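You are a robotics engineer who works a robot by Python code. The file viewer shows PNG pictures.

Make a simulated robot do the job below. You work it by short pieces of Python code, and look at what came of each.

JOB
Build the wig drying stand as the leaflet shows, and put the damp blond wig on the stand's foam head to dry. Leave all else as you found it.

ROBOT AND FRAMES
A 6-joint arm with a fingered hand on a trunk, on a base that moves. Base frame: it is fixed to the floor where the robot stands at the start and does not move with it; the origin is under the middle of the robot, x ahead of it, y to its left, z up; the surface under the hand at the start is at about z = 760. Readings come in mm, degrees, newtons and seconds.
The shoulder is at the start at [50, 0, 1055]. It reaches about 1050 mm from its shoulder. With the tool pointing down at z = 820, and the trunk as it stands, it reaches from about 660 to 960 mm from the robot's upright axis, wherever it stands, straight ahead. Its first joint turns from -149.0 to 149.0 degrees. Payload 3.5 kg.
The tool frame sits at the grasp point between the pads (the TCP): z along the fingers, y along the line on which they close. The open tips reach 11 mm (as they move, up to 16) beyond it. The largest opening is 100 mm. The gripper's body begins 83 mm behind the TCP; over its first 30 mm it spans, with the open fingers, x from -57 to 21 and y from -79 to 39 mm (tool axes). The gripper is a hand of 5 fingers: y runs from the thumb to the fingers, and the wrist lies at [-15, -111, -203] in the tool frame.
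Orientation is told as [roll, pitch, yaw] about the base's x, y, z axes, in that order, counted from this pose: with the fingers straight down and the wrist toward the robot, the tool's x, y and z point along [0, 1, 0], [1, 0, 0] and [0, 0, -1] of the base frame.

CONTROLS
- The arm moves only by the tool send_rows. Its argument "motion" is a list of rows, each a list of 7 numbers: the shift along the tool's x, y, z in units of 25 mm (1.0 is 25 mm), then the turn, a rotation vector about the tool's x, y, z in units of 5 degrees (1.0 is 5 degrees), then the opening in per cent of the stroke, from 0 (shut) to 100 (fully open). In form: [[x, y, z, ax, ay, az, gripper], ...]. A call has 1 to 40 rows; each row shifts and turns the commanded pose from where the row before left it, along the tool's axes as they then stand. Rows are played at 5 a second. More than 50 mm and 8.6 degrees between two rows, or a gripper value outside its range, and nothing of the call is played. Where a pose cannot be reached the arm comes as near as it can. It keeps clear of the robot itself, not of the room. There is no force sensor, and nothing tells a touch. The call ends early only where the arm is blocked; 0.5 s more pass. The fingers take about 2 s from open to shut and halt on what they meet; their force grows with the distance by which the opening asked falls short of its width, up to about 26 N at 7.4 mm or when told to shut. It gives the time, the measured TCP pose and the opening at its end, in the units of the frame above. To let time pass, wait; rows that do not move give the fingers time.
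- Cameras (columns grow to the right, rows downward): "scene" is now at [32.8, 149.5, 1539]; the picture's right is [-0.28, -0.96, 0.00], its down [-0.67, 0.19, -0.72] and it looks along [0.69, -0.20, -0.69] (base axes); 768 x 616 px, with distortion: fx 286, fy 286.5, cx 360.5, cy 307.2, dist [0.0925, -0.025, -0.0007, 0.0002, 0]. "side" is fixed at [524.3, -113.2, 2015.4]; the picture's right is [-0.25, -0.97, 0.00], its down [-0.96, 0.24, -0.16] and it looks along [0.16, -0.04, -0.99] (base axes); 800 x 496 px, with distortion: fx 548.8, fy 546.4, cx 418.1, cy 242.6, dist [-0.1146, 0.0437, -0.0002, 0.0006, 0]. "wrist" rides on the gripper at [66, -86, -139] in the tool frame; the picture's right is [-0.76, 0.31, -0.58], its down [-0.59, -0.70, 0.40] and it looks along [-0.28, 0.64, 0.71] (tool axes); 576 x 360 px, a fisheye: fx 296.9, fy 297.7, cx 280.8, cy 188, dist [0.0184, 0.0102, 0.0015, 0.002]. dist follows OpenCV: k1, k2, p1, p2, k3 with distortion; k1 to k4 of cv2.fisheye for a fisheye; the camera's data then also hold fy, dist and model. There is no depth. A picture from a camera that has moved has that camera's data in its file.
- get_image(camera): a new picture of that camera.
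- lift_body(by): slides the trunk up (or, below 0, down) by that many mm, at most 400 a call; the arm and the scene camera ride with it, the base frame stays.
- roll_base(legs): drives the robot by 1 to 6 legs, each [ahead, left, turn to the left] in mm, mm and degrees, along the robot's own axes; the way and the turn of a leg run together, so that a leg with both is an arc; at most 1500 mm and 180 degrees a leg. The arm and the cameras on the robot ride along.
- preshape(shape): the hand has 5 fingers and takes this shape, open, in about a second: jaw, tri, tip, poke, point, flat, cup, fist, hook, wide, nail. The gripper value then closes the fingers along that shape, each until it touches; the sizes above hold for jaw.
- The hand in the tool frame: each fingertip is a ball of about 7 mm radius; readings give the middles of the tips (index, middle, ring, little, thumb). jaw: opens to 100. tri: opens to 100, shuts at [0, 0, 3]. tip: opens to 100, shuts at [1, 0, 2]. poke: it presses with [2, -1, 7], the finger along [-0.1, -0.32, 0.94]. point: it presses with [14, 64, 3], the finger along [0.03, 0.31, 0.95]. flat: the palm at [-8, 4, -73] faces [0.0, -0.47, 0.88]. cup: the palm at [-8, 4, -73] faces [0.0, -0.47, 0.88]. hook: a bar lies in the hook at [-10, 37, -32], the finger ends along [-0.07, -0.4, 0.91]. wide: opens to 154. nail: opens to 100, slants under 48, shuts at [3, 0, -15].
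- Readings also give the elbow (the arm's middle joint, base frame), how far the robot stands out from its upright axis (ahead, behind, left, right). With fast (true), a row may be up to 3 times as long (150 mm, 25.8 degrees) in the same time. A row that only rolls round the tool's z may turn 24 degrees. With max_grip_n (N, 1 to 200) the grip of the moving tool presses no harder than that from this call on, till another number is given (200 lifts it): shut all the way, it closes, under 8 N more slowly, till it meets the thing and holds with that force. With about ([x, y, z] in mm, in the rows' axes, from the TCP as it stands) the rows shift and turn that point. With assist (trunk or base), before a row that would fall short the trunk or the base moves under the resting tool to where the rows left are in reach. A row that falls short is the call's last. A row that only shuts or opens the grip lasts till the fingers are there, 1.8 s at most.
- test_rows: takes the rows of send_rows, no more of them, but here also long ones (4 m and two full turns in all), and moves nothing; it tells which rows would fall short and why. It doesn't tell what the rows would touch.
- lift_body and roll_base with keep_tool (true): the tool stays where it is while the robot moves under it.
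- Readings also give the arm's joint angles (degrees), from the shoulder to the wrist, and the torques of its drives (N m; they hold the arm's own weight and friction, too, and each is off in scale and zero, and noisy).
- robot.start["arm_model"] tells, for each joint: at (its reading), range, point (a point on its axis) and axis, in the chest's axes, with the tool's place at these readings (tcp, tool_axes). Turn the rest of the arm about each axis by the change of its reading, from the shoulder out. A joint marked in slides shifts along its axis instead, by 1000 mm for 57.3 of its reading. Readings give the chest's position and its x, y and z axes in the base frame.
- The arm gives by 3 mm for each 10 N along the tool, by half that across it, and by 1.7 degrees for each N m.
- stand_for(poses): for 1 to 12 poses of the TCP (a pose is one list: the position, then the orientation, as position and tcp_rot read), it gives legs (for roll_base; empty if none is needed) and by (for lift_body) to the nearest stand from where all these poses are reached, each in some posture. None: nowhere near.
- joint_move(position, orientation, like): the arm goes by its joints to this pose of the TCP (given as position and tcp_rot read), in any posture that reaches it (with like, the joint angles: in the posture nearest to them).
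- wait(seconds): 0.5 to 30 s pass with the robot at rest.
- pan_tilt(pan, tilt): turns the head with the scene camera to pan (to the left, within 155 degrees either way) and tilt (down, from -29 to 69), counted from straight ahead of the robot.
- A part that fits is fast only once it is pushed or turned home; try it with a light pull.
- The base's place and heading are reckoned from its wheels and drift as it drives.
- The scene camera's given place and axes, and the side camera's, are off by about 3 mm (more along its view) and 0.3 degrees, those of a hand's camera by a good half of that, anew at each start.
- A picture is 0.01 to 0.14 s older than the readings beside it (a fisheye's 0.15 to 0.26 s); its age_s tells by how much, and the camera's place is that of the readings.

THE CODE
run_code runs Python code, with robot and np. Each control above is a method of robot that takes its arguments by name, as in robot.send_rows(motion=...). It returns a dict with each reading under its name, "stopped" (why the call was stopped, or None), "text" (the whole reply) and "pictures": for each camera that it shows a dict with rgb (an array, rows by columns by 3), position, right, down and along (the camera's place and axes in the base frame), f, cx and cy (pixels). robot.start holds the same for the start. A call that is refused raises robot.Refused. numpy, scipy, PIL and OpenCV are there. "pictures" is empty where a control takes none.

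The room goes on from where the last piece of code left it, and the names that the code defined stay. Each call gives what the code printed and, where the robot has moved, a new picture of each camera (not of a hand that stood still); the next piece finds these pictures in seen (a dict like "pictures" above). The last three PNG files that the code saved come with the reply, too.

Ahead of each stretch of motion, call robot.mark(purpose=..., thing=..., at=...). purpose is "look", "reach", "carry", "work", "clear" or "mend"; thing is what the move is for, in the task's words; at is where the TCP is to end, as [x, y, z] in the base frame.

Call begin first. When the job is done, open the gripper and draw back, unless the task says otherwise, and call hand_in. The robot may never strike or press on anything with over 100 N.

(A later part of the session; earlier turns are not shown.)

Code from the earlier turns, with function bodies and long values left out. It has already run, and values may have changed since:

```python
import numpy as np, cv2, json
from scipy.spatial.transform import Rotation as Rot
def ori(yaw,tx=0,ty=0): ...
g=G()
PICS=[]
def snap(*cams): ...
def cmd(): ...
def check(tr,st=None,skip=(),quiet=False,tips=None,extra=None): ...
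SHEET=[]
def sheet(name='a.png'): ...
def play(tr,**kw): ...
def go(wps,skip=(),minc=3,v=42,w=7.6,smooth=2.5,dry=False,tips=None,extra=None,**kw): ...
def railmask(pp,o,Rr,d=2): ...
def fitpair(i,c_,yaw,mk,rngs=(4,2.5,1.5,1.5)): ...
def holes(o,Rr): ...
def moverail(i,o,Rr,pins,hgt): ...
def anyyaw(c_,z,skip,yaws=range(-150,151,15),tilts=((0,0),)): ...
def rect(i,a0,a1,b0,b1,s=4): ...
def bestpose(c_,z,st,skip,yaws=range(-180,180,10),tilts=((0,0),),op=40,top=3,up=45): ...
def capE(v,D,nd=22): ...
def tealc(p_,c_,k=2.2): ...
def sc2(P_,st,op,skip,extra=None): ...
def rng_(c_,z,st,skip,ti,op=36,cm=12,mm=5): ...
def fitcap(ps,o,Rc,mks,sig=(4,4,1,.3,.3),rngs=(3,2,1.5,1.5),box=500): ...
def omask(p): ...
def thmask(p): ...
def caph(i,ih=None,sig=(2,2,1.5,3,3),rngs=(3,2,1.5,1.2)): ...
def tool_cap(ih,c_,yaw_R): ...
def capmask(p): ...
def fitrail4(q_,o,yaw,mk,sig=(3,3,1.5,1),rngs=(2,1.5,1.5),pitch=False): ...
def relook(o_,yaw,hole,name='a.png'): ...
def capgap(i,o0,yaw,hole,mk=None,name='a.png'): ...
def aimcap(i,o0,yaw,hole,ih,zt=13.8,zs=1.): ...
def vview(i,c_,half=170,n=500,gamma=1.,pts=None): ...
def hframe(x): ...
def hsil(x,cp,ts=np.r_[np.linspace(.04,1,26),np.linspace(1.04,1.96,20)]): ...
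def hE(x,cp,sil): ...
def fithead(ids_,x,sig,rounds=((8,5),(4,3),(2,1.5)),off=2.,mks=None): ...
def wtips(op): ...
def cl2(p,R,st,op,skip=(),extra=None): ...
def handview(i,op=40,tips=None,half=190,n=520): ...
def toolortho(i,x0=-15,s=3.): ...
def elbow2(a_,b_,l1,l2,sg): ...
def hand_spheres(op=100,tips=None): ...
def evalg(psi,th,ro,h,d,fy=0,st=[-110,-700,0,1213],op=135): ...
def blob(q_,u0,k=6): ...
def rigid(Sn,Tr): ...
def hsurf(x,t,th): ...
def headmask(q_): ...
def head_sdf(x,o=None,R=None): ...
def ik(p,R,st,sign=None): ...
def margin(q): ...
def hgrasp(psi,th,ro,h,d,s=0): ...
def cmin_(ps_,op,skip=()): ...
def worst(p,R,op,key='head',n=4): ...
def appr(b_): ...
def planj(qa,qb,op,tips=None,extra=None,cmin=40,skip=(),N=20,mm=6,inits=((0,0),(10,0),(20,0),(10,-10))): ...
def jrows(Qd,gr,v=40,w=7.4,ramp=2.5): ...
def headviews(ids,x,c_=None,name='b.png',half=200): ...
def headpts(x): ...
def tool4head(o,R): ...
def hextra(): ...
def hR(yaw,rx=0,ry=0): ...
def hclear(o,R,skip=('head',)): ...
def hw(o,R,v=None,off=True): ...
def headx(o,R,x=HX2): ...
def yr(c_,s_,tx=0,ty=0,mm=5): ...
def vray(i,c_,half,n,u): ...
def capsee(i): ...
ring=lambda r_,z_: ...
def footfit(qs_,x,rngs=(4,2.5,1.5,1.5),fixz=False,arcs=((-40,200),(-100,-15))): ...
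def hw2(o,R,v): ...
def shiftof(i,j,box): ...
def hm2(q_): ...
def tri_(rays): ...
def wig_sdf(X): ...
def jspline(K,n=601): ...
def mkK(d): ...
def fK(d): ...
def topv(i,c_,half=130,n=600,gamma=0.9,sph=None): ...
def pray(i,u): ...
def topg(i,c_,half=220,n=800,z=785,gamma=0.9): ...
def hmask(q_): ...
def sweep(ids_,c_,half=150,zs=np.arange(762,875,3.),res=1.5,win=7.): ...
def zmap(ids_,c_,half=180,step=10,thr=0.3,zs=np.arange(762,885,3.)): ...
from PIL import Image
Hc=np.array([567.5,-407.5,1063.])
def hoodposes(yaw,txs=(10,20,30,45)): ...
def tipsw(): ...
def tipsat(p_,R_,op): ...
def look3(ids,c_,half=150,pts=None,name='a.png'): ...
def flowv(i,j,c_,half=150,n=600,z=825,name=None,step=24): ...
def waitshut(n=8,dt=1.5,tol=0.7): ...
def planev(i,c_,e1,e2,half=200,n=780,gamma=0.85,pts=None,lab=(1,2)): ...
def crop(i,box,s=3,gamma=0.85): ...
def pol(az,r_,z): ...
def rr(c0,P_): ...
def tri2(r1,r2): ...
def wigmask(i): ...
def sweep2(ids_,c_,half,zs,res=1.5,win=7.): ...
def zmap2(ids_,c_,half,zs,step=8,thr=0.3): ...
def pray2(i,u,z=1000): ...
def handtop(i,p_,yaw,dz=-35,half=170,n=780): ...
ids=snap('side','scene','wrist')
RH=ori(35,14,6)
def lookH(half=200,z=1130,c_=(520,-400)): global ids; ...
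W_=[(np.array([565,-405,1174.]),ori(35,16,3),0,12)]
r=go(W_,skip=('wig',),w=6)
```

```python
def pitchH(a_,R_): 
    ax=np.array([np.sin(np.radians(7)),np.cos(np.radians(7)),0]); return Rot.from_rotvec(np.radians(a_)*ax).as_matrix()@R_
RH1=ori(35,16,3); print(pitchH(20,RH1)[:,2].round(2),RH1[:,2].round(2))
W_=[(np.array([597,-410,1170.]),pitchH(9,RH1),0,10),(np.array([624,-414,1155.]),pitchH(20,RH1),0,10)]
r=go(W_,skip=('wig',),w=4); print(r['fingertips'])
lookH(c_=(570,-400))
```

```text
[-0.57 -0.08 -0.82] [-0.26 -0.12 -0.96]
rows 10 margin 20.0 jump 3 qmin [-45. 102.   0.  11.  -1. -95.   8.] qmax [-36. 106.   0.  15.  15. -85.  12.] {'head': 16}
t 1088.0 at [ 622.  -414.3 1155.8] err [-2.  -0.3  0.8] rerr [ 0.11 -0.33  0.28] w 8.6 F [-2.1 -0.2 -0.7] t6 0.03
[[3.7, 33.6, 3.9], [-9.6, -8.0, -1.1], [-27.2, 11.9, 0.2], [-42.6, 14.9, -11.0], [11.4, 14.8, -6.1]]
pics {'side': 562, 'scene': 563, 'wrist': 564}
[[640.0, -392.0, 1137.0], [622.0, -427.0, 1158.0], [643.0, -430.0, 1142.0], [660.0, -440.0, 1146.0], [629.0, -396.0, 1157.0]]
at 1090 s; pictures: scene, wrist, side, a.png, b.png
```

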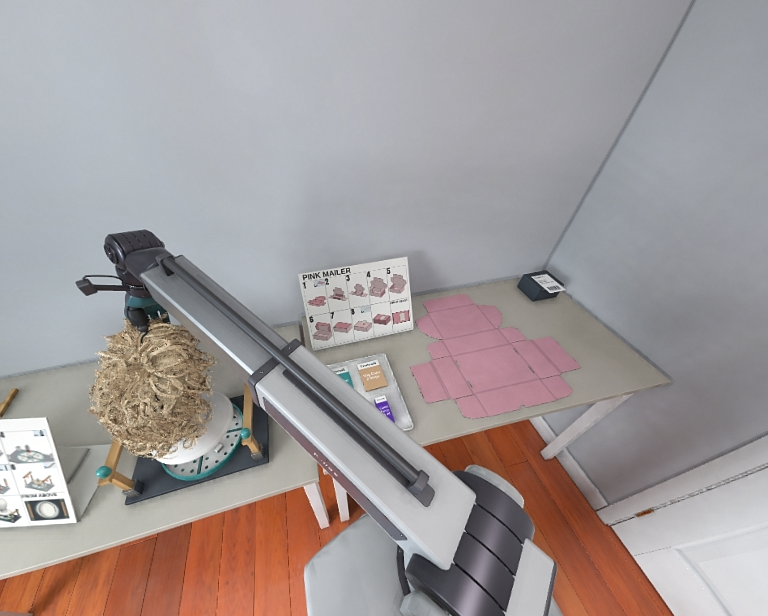

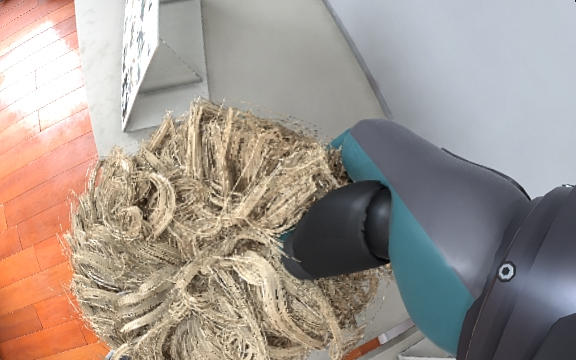

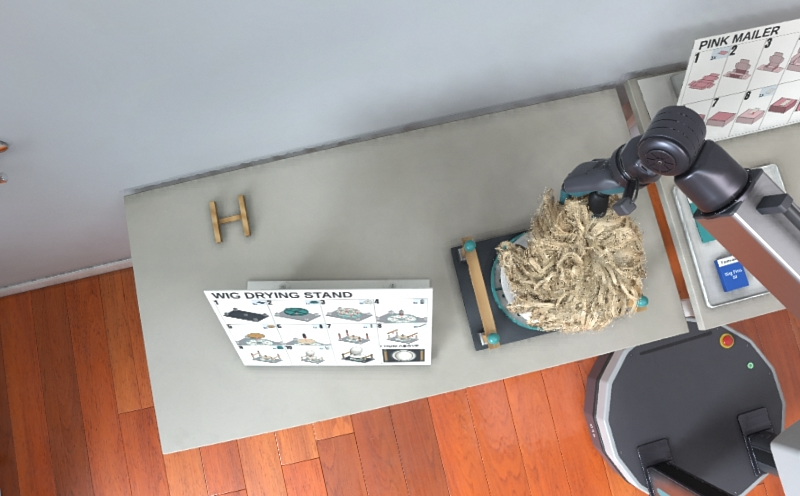

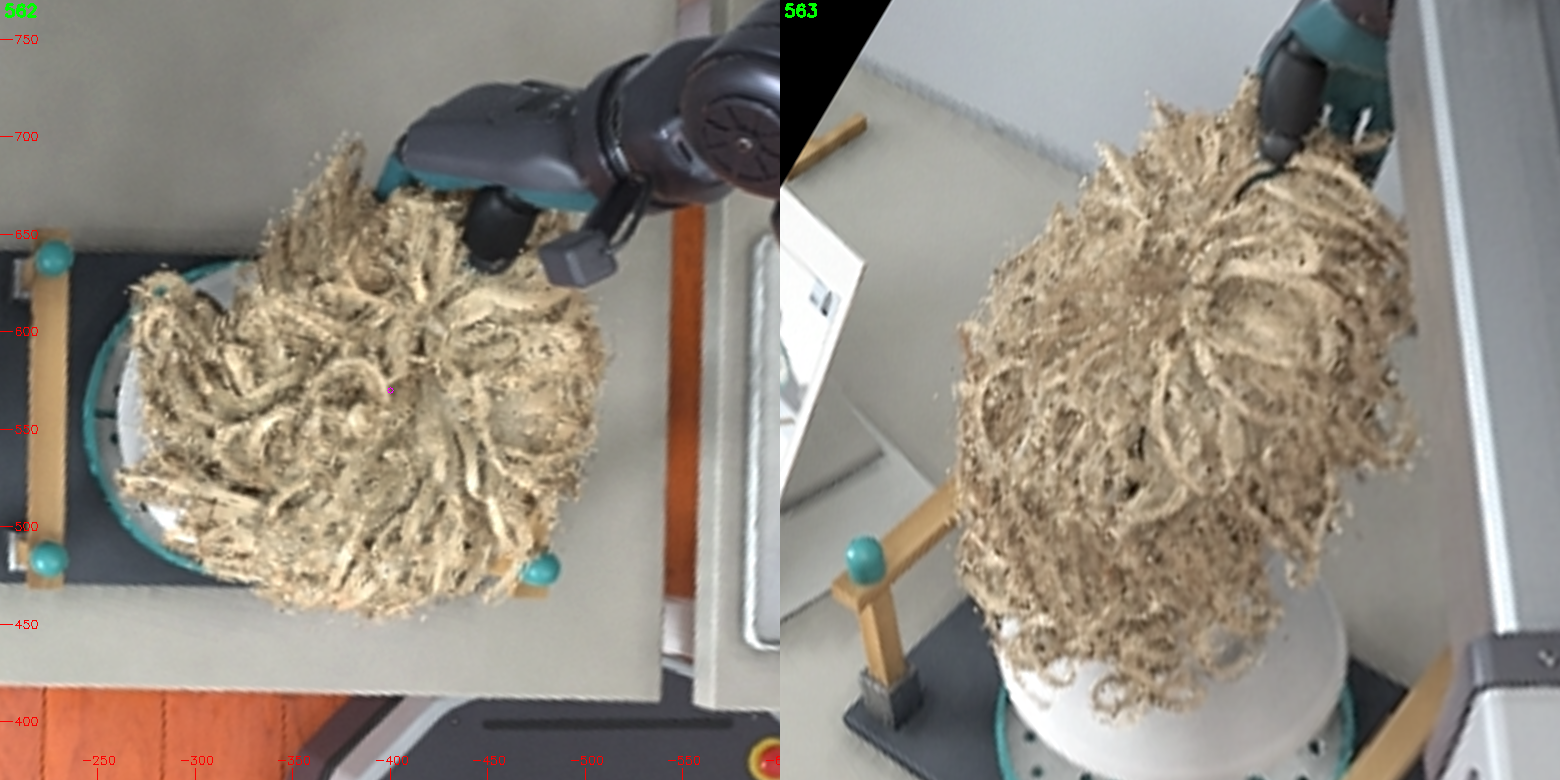

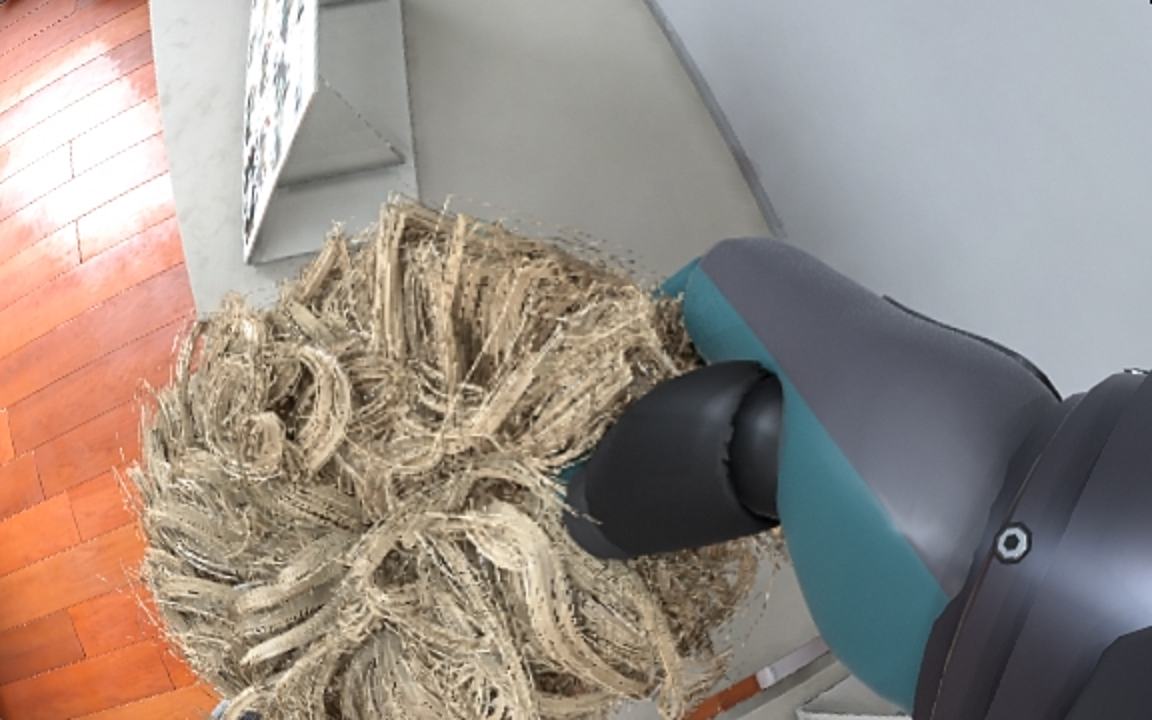

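```python
def headz(x,y):
    s=1-((x-567.5)/88)**2-((y+407.5)/74.5)**2; return 1063+77*np.sqrt(s) if s>0 else np.nan
def raddist(X):
    d=(np.array(X)-Hc); k=np.sqrt(((d/[88,74.5,77])**2).sum()); return np.linalg.norm(d)*(1-1/k)
def seatmap(ids_,c_=(567,-407),half=135,zs=np.arange(1020,1230,3.),step=8,thr=0.3):
    Z,Cf,t=sweep2(ids_,c_,half,zs); k=np.arange(4,len(t),step); print('      '+' '.join('%4d'%(c_[1]+t[j]) for j in k))
    for i in k: print('%5d '%(c_[0]+t[i])+' '.join('%4d'%raddist((c_[0]+t[i],c_[1]+t[j],Z[i,j])) if Cf[i,j]>thr else '   .' for j in k))
_=zmap2((562,564),(567,-407),135,np.arange(1020,1230,3.)); seatmap((562,564)); seatmap((562,563),thr=0.28)
th_=np.radians(np.arange(0,360,10)); ring=np.c_[567.5+88*np.cos(th_),-407.5+74.5*np.sin(th_),0*th_+1063]
mer=np.c_[567.5+88*np.cos(th_[:19]),0*th_[:19]-407.5,1063+77*np.sin(th_[:19])]
SHEET.clear(); SHEET.append(vview(562,(567,-407,1090),170,780,1.1,pts=np.r_[ring,mer])); SHEET.append(vview(563,(567,-407,1080),170,780,0.9,pts=np.r_[ring,mer])); sheet('a.png')
```

```text
-278 -290 -302 -314 -326 -338 -350 -362 -374 -386 -398 -410 -422 -434 -446 -459 -471 -483 -495 -507 -519 -531
  695    .    .    .    .    .    .    .    .    .    .    .    .    .    .    .    .    .    .    .    .    .    .
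  683    .    .    .    .    .    .    .    . 1107 1038 1035    .    .    .    .    .    .    .    .    .    .    .
  671    .    .    .    .    .    .    .    . 1074    .    .    .    .    .    .    .    .    .    .    .    .    .
  659    .    .    .    .    .    .    .    .    .    .    .    .    .    .    .    .    .    .    .    .    .    .
  647    .    .    .    .    .    .    . 1077    . 1218 1053 1035    .    .    .    .    .    .    .    .    .    .
  635    .    . 1020    .    .    . 1047    . 1194 1038    .    .    .    .    .    .    .    .    .    .    .    .
  623    . 1020 1020    .    . 1122    . 1188 1185 1200 1197 1194    . 1209 1185    .    .    .    .    .    .    .
  611    .    . 1098    .    .    . 1116 1185 1185 1197 1197 1188 1185 1197 1197 1191 1179    .    .    .    .    .
  599    .    .    .    . 1083 1176 1173 1173 1176 1173 1176 1182 1185 1194 1197 1191 1182    .    .    .    .    .
  587    .    . 1053    . 1083 1077 1170 1173 1176 1176 1176 1182 1185 1188 1191 1188 1050 1020 1041    .    .    .
  575    . 1059 1095 1116 1143    . 1164 1176 1176 1176 1176 1188 1188 1185 1119    . 1029 1116 1044    .    .    .
  563    . 1062 1062 1092 1143 1161 1029 1173 1176 1173 1056 1059 1185 1182 1110 1104    .    .    .    . 1020    .
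  551    . 1062 1062    . 1143 1164 1170 1170 1173 1173 1164 1164 1056 1056 1056    .    .    .    .    .    .    .
  539    .    . 1062 1104 1026 1020    . 1167 1161 1164 1164 1164 1167 1173 1086 1086    .    .    .    .    .    .
  527    .    . 1059 1101 1029 1032 1026 1164 1164 1164 1164 1164 1167 1170 1083 1080    .    .    . 1038    .    .
  514    .    .    .    . 1056 1101 1032 1032 1155 1161 1161 1164 1167 1164 1083 1080    .    .    .    .    .    .
  502    .    .    .    . 1053 1035 1035 1122 1152 1155 1158 1155 1158 1161    . 1074    .    .    .    .    .    .
  490    .    .    . 1044    .    .    .    .    .    .    . 1149 1146 1137    .    .    .    .    .    .    .    .
  478    .    .    .    .    .    . 1065    .    .    . 1122 1116 1059 1086    . 1026    .    .    .    .    .    .
  466    .    .    .    .    .    .    .    .    .    .    .    .    . 1077    . 1020    .    .    .    .    .    .
  454    .    .    .    .    .    .    .    .    .    .    .    .    .    .    .    .    .    .    .    .    .    .
  442    .    .    .    .    .    .    .    .    .    .    .    .    .    .    .    .    .    .    .    .    .    .
      -278 -290 -302 -314 -326 -338 -350 -362 -374 -386 -398 -410 -422 -434 -446 -459 -471 -483 -495 -507 -519 -531
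  695    .    .    .    .    .    .    .    .    .    .    .    .    .    .    .    .    .    .    .    .    .    .
  683    .    .    .    .    .    .    .    .   43   33   32    .    .    .    .    .    .    .    .    .    .    .
  671    .    .    .    .    .    .    .    .   23    .    .    .    .    .    .    .    .    .    .    .    .    .
  659    .    .    .    .    .    .    .    .    .    .    .    .    .    .    .    .    .    .    .    .    .    .
  647    .    .    .    .    .    .    .    9    .   96   -6   -1    .    .    .    .    .    .    .    .    .    .
  635    .    .   54    .    .    .    8    .   72   -9    .    .    .    .    .    .    .    .    .    .    .    .
  623    .   60   49    .    .   28    .   66   59   71   67   64    .   80   61    .    .    .    .    .    .    .
  611    .    .   43    .    .    .   11   59   55   64   63   54   52   65   68   67   62    .    .    .    .    .
  599    .    .    .    .   13   59   50   45   44   38   40   45   49   60   66   64   61    .    .    .    .    .
  587    .    .   32    .   10   -2   46   43   42   39   37   43   47   52   58   59   -7   13   17    .    .    .
  575    .   43   35   32   38    .   39   45   41   38   36   48   49   48   -7    .   -2   17   15    .    .    .
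  563    .   42   30   23   38   43   -8   42   40   35  -64  -73   46   45  -14   -9    .    .    .    .   45    .
  551    .   43   31    .   39   47   45   40   39   36   25   25  -56  -44  -32    .    .    .    .    .    .    .
  539    .    .   33   30   17    9    .   39   29   29   27   27   31   39  -24  -13    .    .    .    .    .    .
  527    .    .   37   32   20    8    1   40   35   32   30   30   34   39  -20  -11    .    .    .   34    .    .
  514    .    .    .    .   19   16    4   -4   32   34   32   34   38   38  -13   -4    .    .    .    .    .    .
  502    .    .    .    .   25   18    9   17   35   34   35   32   35   40    .    1    .    .    .    .    .    .
  490    .    .    .   43    .    .    .    .    .    .    .   33   32   28    .    .    .    .    .    .    .    .
  478    .    .    .    .    .    .   22    .    .    .   22   18    2    9    .   26    .    .    .    .    .    .
  466    .    .    .    .    .    .    .    .    .    .    .    .    .   18    .   37    .    .    .    .    .    .
  454    .    .    .    .    .    .    .    .    .    .    .    .    .    .    .    .    .    .    .    .    .    .
  442    .    .    .    .    .    .    .    .    .    .    .    .    .    .    .    .    .    .    .    .    .    .
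      -278 -290 -302 -314 -326 -338 -350 -362 -374 -386 -398 -410 -422 -434 -446 -459 -471 -483 -495 -507 -519 -531
  695    .    .    .    .    .    .    .    .    .   42    .    .    .    .    .    .    .    .    .    .    .    .
  683    .    .    .    .    .    .    .    .    .   31    .    .    .    .    .    .    .    .    .    .    .    .
  671    .    .    .    .    .    .    .   37    .    .    .    .   20   23    .    .    .    .    .    .    .    .
  659    .    .    .    .    .    .    .   18    .    .   46   48   28   32    .   22    .    .    .    .    .    .
  647    .    .    .    .    .    .    .    .   20    .   -5   -4   19   22    .    .    .    .    .    .    .    .
  635    .    .    .    .    .    .   17    .   12   59    .   52    .    .    3   10    .    .    .    .    .    .
  623    .    .    .    .    .   56    .    .    5   71   67  -12  -12   80   59   36   16    .    .    .    .    .
  611    .   57   48    .   30   21   56   65   53   64   63    .   24   24   26   29   52    .   21    .    .    .
  599    .    .    .    .    .   56   56   51  -15    .    .    .    .  -37  -13   67   49   55    .   45   42    .
  587    .    .    .    .   12    0   56   49   42   36    .    .    .  -22   84   62   65   51    .    .    .    .
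  575    .   48   37   26   14    0    .   47   41   35    .    .    .   -3  -23   53    .   47    .    .    .    .
  563    .    .    .   24    .    .    .   47   43   35    .    .    .    .    .   39   43   45    .    .    .    .
  551    .    .    .   37    .    .    .   43  -33  -40  -63  -67  -46    .   63    .   41    .    .    .    .    .
  539    .    .    .    .    .    .    .    .  -29    .   59  -46  -44  -30  -21   50   27    6    .    .    .    .
  527    .    .    .   38    .    .    .    .    .    .  -33  -46  -27   36   48   53   58    9   21    .    .    .
  514    .    .    .   38   31   23    .    .    .    .    .    .   35   38   63   49   62   44   26   37    .    .
  502    .    .    .    .   33   29    .    .    .    .    .    .  -19   40    5    5   39    .    .    .    .    .
  490    .    .    .    .   38   22   13    .    .    .    .    .   -8    1   13   13   37    .    .   47    .    .
  478    .    .    .    .    .   30    .    .    .    .    .    .    .   17   16   23    .    .    .    .    .    .
  466    .    .    .    .    .    .    .    .   30   24   27    .    .   26    .    .    .    .   53    .    .    .
  454    .    .    .    .    .    .    .    .    .   35    .    .    .    .    .    .    .    .    .    .    .    .
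  442    .    .    .    .    .    .    .    .    .    .    .    .    .    .    .    .    .    .    .    .    .    .
at 1090 s; pictures: a.png
```

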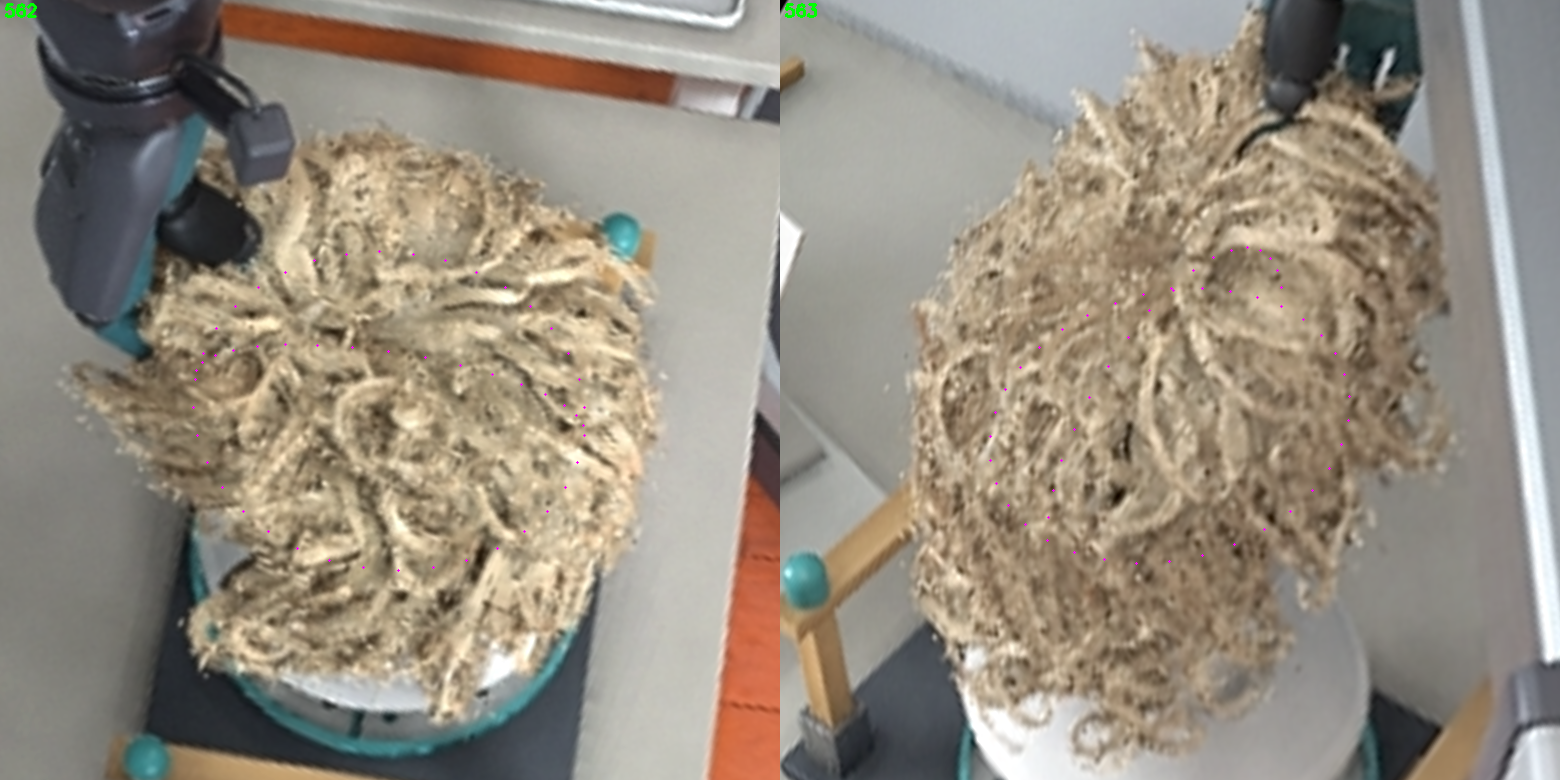

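```python
pD=np.array([636,-415,1133.]); RD=pitchH(30,RH1)
T_=pD+np.array(g.last['fingertips'])@RD.T; print(T_.round(0).tolist(),[round(raddist(x_)) for x_ in T_])
r=go([(pD,RD,0,8)],skip=('wig',),w=3); print(r['fingertips'])
lookH(c_=(570,-400))
```

```text
[[650.0, -393.0, 1112.0], [637.0, -427.0, 1135.0], [655.0, -430.0, 1116.0], [671.0, -440.0, 1116.0], [643.0, -397.0, 1133.0]] [13, 20, 20, 37, 21]
rows 7 margin 13.2 jump 2 qmin [-36.  99.   0.  15.  16. -99.   8.] qmax [-34. 102.   0.  17.  22. -95.   9.] {'head': 5}
t 1091.3 at [ 635.3 -415.7 1134.5] err [-0.7 -0.7  1.5] rerr [ 0.43 -0.1   0.12] w 8.2 F [-0.6  0.5  1.4] t6 -0.01
[[3.7, 33.6, 3.9], [-9.8, -8.8, -0.7], [-27.2, 11.9, 0.2], [-42.6, 14.9, -11.0], [11.4, 14.8, -6.1]]
pics {'side': 565, 'scene': 566, 'wrist': 567}
[[650.0, -393.0, 1113.0], [635.0, -429.0, 1136.0], [654.0, -431.0, 1117.0], [670.0, -441.0, 1117.0], [643.0, -397.0, 1134.0]]
at 1092 s; pictures: scene, wrist, side, a.png, b.png
```

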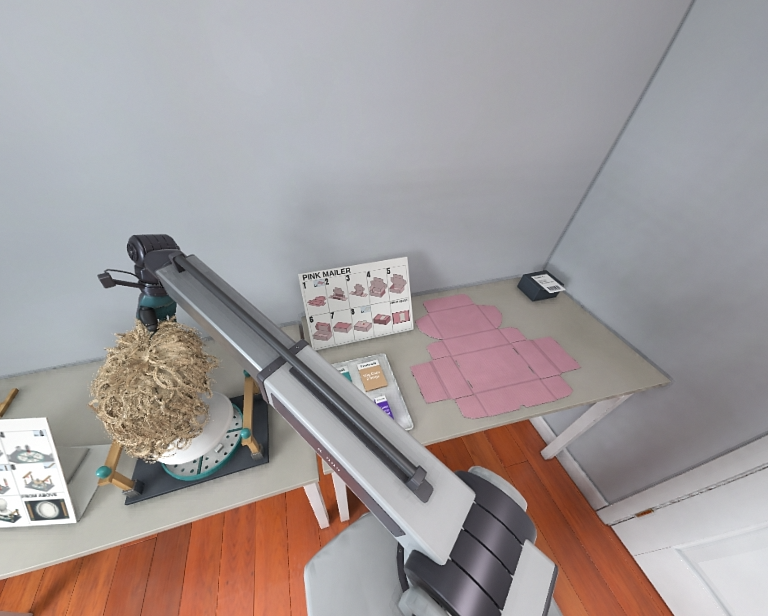

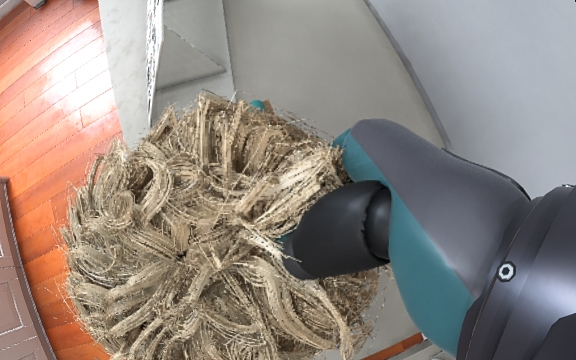

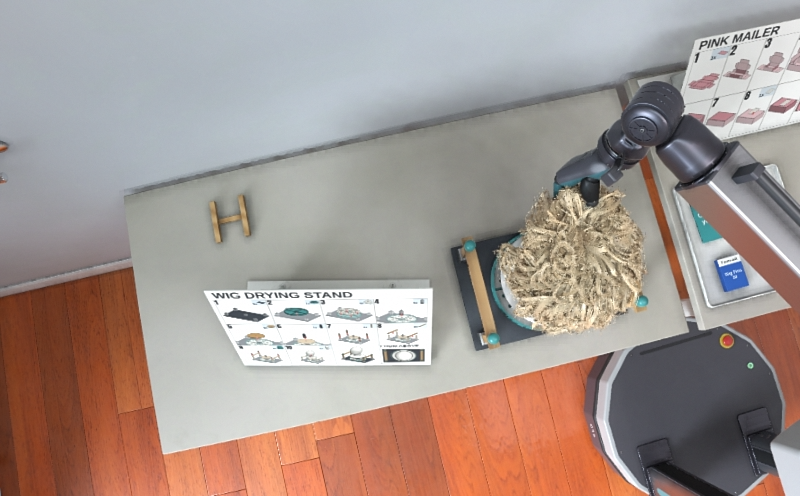

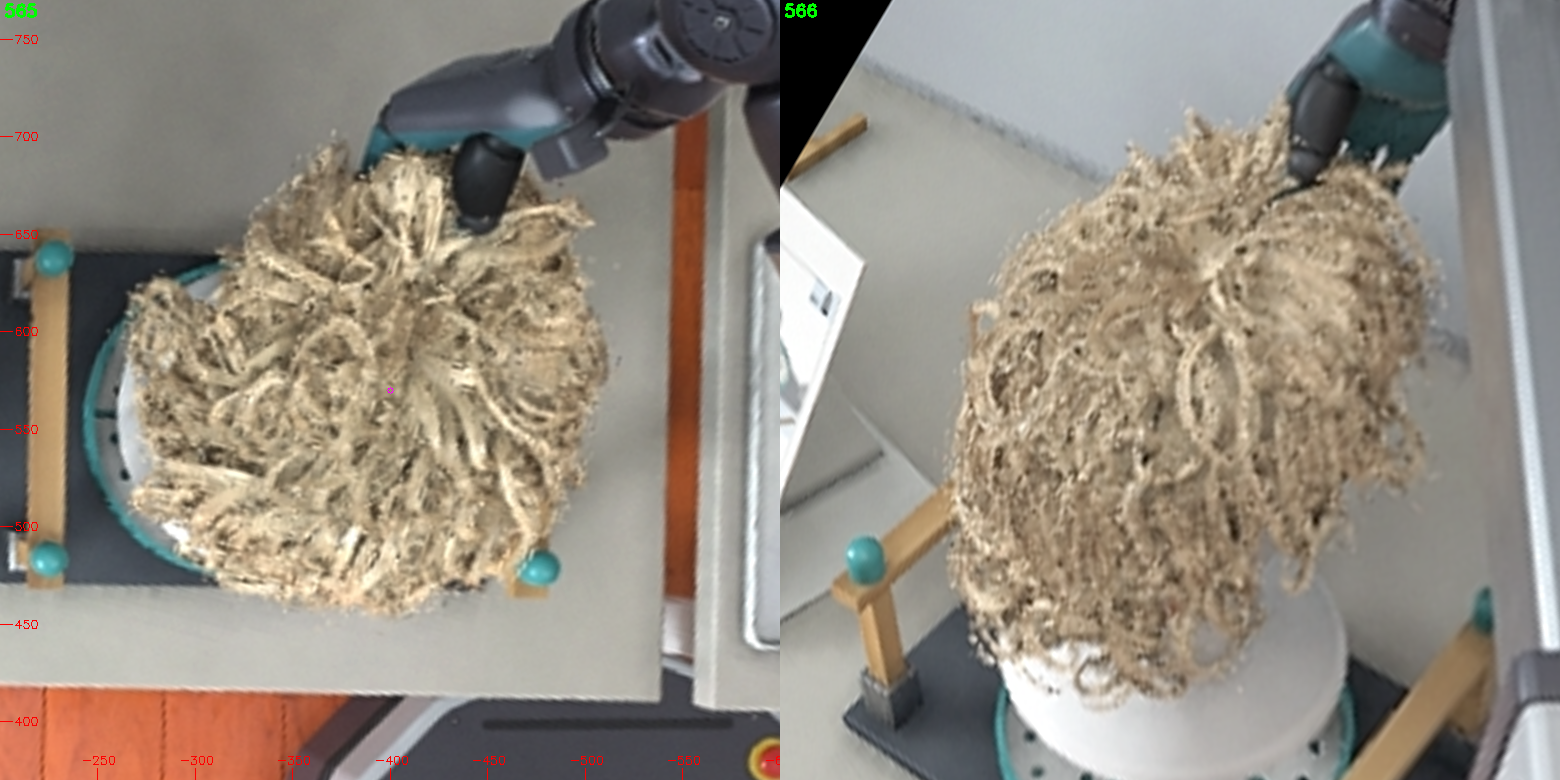

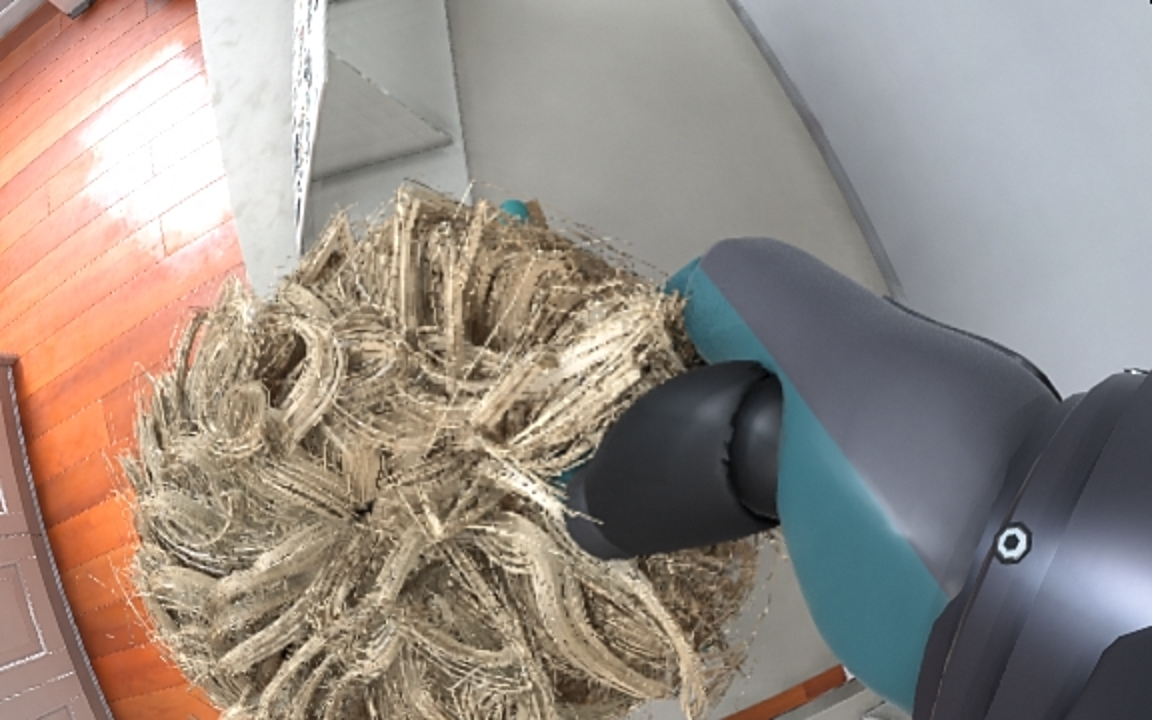

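```python
robot.mark(purpose='clear',thing='wig',at=[760,-385,1215])
p_,R_=cmd(); p1=p_+R_@np.array([0,18,-9.])
T_=tipsat(p1,R_,56); print(p1.round(0),T_.tolist(),[round(raddist(x_)) for x_ in T_])
tr=[(p_+(p1-p_)*s,R_,56/1.54) for s in (0.1,0.3,0.55,0.8,1,1,1)]
check(tr,skip=('wig',)); r=play(tr); print(r['fingertips'])
lookH(c_=(570,-400))
```

```text
[ 652. -404. 1129.] [[668.0, -379.0, 1111.0], [674.0, -394.0, 1101.0], [684.0, -406.0, 1097.0], [703.0, -420.0, 1109.0], [630.0, -425.0, 1148.0]] [30, 28, 34, 57, 27]
rows 7 margin 7.0 jump 0 qmin [-34.  99.   0.  17.  22. -99.   8.] qmax [-34.  99.   0.  18.  22. -99.   9.] {'head': 7}
t 1093.3 at [ 651.6 -404.2 1127.9] err [-0.7 -0.2 -0.8] rerr [ 0.32 -0.21  0.23] w 59.5 F [-0.3 -0.5  0.1] t6 0.04
[[6.1, 35.0, 3.8], [-10.8, 36.2, 4.5], [-28.3, 36.4, 0.4], [-43.1, 36.6, -12.5], [0.3, -35.8, 3.4]]
pics {'side': 568, 'scene': 569, 'wrist': 570}
[[666.0, -379.0, 1107.0], [673.0, -392.0, 1099.0], [684.0, -406.0, 1096.0], [700.0, -417.0, 1099.0], [629.0, -425.0, 1147.0]]
at 1095 s; pictures: scene, wrist, side, a.png, b.png
```

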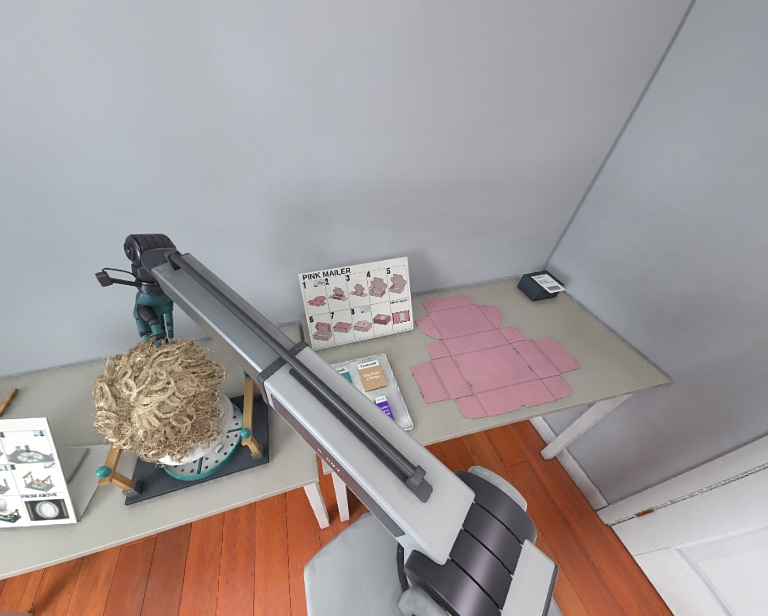

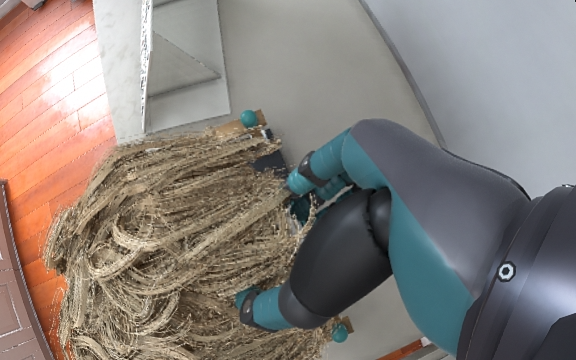

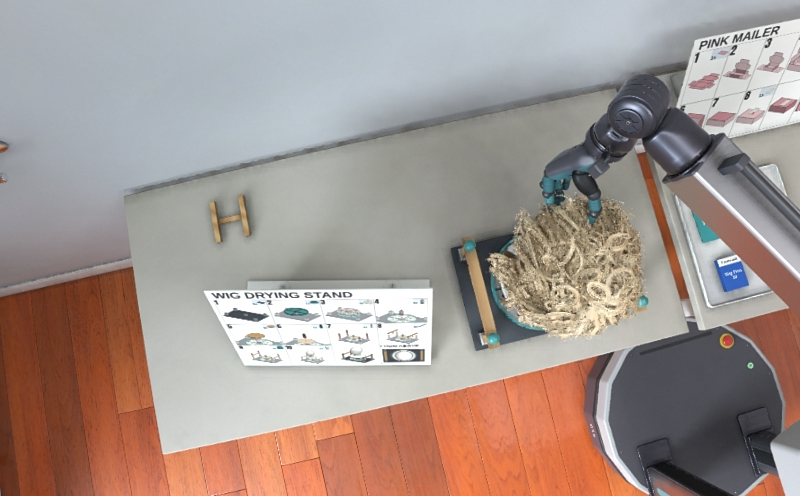

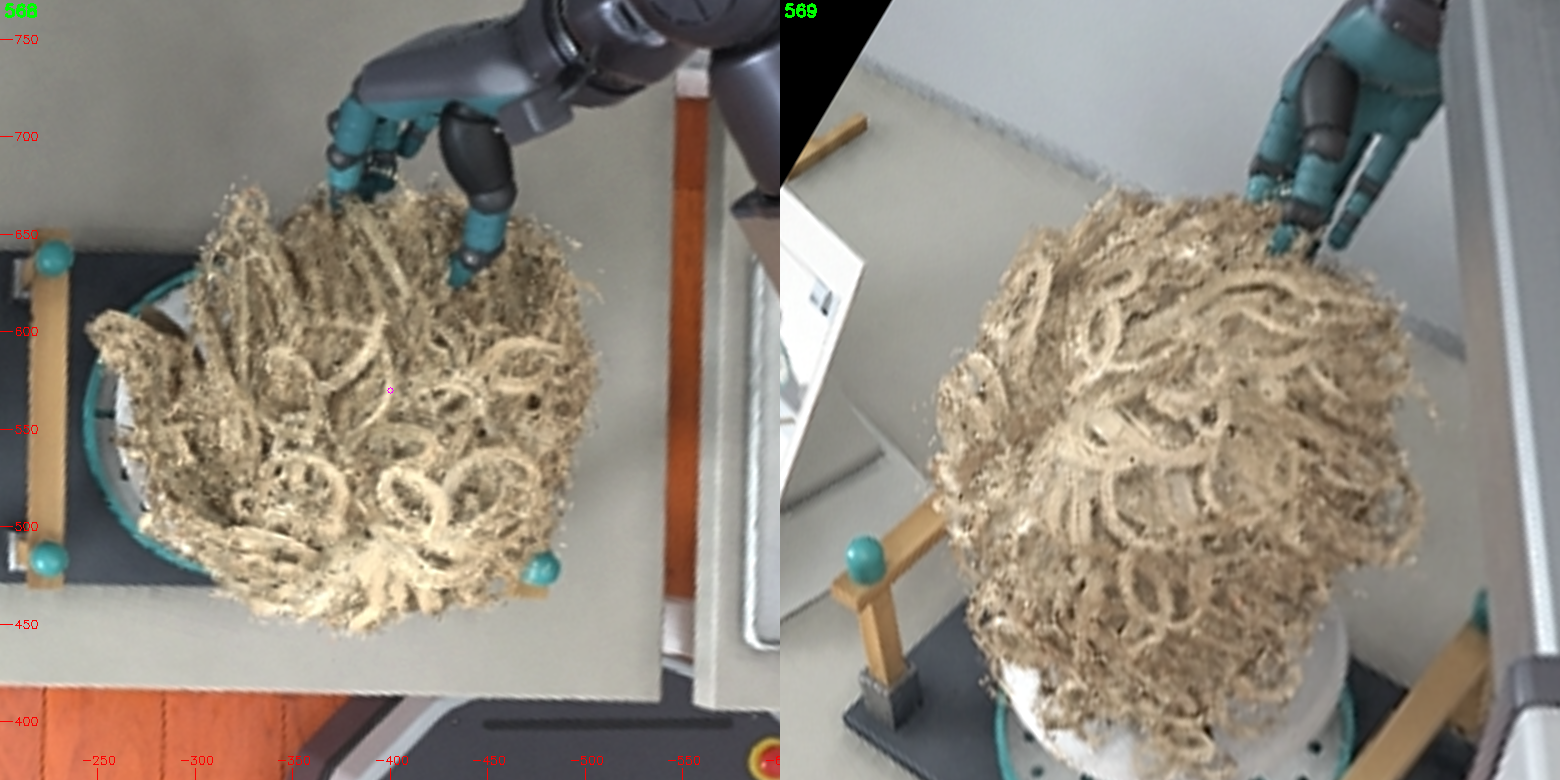

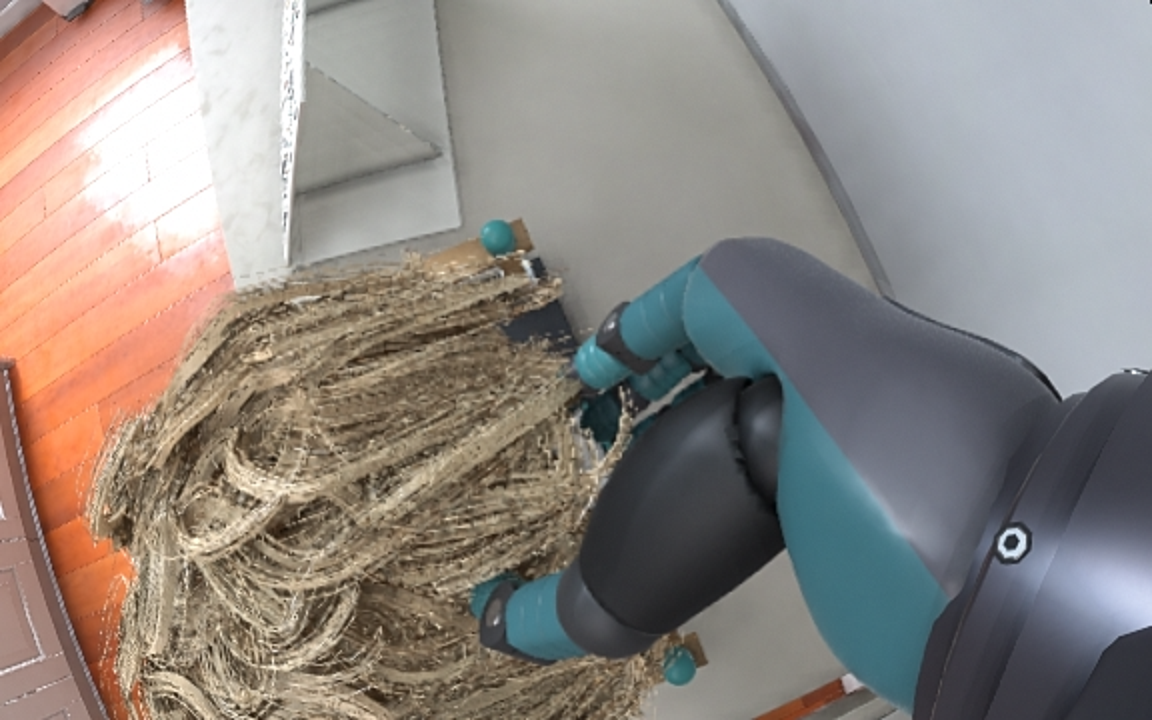

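```python
ids=snap('side','scene','wrist')
seatmap((ids['side'],ids['scene']),half=150,zs=np.arange(960,1215,3.),thr=0.3)
_=zmap2((ids['side'],ids['wrist']),(567,-407),150,np.arange(980,1215,3.))
SHEET.clear(); SHEET.append(vview(ids['side'],(567,-407,1090),170,780,1.2,pts=np.r_[ring,mer])); SHEET.append(vview(ids['scene'],(567,-407,1060),170,780,1.0,pts=np.r_[ring,mer])); sheet('a.png')
A_,B_,C_=flowv(568,ids['side'],(570,-400),170,530,z=1130); SHEET.extend([A_,B_,C_]); sheet('b.png')
```

```text
pics {'side': 571, 'scene': 572, 'wrist': 573}
      -263 -275 -287 -299 -311 -323 -335 -347 -359 -371 -383 -395 -407 -419 -431 -443 -455 -468 -480 -492 -504 -516 -528 -540 -552
  710    .    .    .    .    .    .    .    .    .    .    .    .    .    .    .    .    .    .    .    .    .    .    .    .    .
  698    .    .    .    .    .    .    .    .    .    .    .    .    .    .    .    .    .    .    .    .    .    .    .    .    .
  686    .    .    .    .    .    .    .    .    .    .    .    .   64    .    .    .   54    .    .    .    .    .    .    .    .
  674    .    .    .    .    .    .    .    .   53   49    .    .   25    .   25   59    .    .   75    .    .    .    .    .    .
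  662    .    .    .    .    .    .    .    .   67   38    .   54    .   13    .   48   53    .    .    .    .    .    .    .    .
  650    .    .    .    .    .    .    .   35   12   23    .    .    .    6   28   43   45    .    .    .    .    .    .    .    .
  638    .    .    .    .    .    .    .   30   17   11   30   23    .    .   30   36    .    .   63    .    .    .    .    .    .
  626    .    .    .    .    .   29    .   25    5    4  -20   16  -25    .    .   27    .    .    .   66   64    .    .    .    .
  614    .   64    .   63   38   25    .    .    .    .   29  -37    .    .    .   22   25    .   45   62    .    .    .    .    .
  602    .    .   51    .    .    .    3   -7    .  -22    3    .  -50  -47   19   23    .    5   15    .    .    .    .    .    .
  590    .    .   55    .    .   16   14    .    .   15    0   -6    .  -56  -45   35   40    2   12   14   26    .    .    .    .
  578    .    .    .   37   24    .    2   -9  -24   10  -50  -31  -33   18  -48   33  -19   -8    6   17   28   39    .    .    .
  566    .    .   46   65    .   27   26    .   13  -19  -11  -61  -33    .    .   25   30    .    5   16   27   34    .    .    .
  554    .    .    .   68   59    .   30    .   16  -35   29    .    .  -29  -24  -19   30    .    7   17    .   35    .    .    .
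  542    .    .    .    .   62   44    .    .    .  -32    0   -5  -39  -37  -45    .   26   29   34    .    .    .    .    .    .
  530    .    .    .    .   28   16    .   43   43   41  -33   -1   32  -31    .   44   40   43    .    .    .    .    .    .    .
  518    .    .    .    .    .    .    .   51   46   44   -8   34   36  -30  -25    4    7    0    .   41    .   43    .    .    .
  505    .    .    .   57   76    .   41   34   33   32   33   36  -26  -24  -14    9   13    .    .    .    .    .    .    .    .
  493    .    .    .    .   47   36    .   36   30   17   10    9   15   18   23   16   20   31    .    .   66    .    .    .    .
  481    .    .    .    .    .   41    .   37   30    .    .   30   26   26   31   12   16    .    .    .    .    .    .    .    .
  469    .    .    .    .    .    .   39    .    .    .   62   60    .   21    .   24   26   33   40   85    .   91    .    .    .
  457    .    .    .    .    .    .    .   42   35    .   66    .    .   30   32    .   43   48   49    .    .    .    .    .    .
  445    .    .    .    .    .    .    .    .   46   73    .    .    .   48    .    .    .    .    .    .    .    .    .    .    .
  433    .    .    .    .    .    .    .    .    .    .    .    .    .    .    .    .    .    .    .    .    .    .    .    .    .
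  421    .    .    .    .    .    .    .    .    .    .    .    .    .    .    .    .    .    .    .    .    .    .    .    .    .
      -263 -275 -287 -299 -311 -323 -335 -347 -359 -371 -383 -395 -407 -419 -431 -443 -455 -468 -480 -492 -504 -516 -528 -540 -552
  710    .    .    .    .    .    .    .    .    .    .    .    .    .    .    .    .    .    .    .    .    .    .    .    .    .
  698    .    .    .    .    .    .    .    .    .    .    .    .    .    .    .    .    .    .    .    .    .    .    .    .    .
  686    .    .    .    .    .    .    .    .    .    .    .    .    .    .    .    .    .    .    .    .    .    .    .    .    .
  674    .    .    .    .    .    .    .    .    .    .    .    .    .    .    .    .    .    .    .    .    .    .    .    .    .
  662    .    .    .    .    .    .    .    .    . 1001 1004    . 1055 1049    .    .    .    .    .    .    .    .    .    .    .
  650    .    .    .    .    .    .    .    .  998 1001 1004 1151 1094 1046  989    .    .    .    .    .    .    .    .    .    .
  638    .    .    .    .    .    .    .    .    . 1010 1007 1160    . 1052  989    .    . 1112    .    .    .    .    .    .    .
  626    .    .  986    .    . 1046 1052 1142 1145 1016 1013 1166    .    .  983    . 1139    .    .    .    .    .    .    .    .
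  614    .    .    .    .    . 1010 1016 1064  992 1022 1094 1169 1025  980  980  980  980    .    .    .    .    .    .    .    .
  602    .    .    .    . 1010 1070 1070 1067  986 1172 1172 1172 1172 1172 1169  986    .    .    .    .    .    .    .    .    .
  590    .    .    .    . 1013 1040 1070 1031 1166 1169 1172 1172 1172 1172 1169 1163    .    .    .    .    .    .    .    .    .
  578    .    .  983    . 1013 1013 1040 1043 1154 1160 1172 1103 1106 1052    .  995    . 1034    .    .    .    .    .    .    .
  566    .    .    .    .    . 1016    .    . 1151 1160 1028 1031 1028 1172 1052  980  980 1076    .    .    .    .    .    .    .
  554    .    .    .  995    .    . 1061    . 1118 1091 1169 1169    . 1076    .    .    . 1073  995  989  980    .    .    .    .
  542    .    .  998  998 1043    . 1061    . 1118 1088 1085 1025 1022 1019 1097 1100 1088 1085    .    .    .    .    .    .    .
  530    .    .    .    . 1043 1046    .    .  980    .    .  980  980 1163    . 1064    . 1022 1019    .    .    .    .    .    .
  518    .    .    . 1028 1025 1046    .    .    .    . 1109    .  998  998 1064 1022 1019 1019 1034 1010    .    .    .    .    .
  505    .    .    . 1028    . 1034 1031    .    . 1109 1109 1106  998  998 1025 1025 1022 1019 1013    .    .    .    .    .    .
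  493    .    .    .    .    . 1037 1037    . 1124 1124 1106 1103 1001  998  995    .    . 1031 1031    .    .    .    .    .    .
  481    .    .    .    .    .    . 1037    . 1073 1172 1055 1055 1136 1001 1082    . 1019    .    .    .    .    .    .    .    .
  469    .    .    .    .    .    .    .    . 1052    .    .    .    . 1112 1109 1106    .    .    .    .    .    .    .    .    .
  457    .    .    .    .    .    .    . 1058 1052    .  980 1043    . 1109 1109    .    .    .    .    .    .    .    .    .    .
  445    .    .    .    .    .    .    .    .    .    .    .  986  986    . 1001    .    .    .    .    .    .    .    .    .    .
  433    .    .    .    .    .    .    .    .    .    .    .    .    .  995    .    .    .    .    .    .    .    .    .    .    .
  421    .    .    .    .    .    .    .    .    .    .    .    .    .    .    .    .    .    .    .    .    .    .    .    .    .
at 1095 s; pictures: a.png, b.png
```

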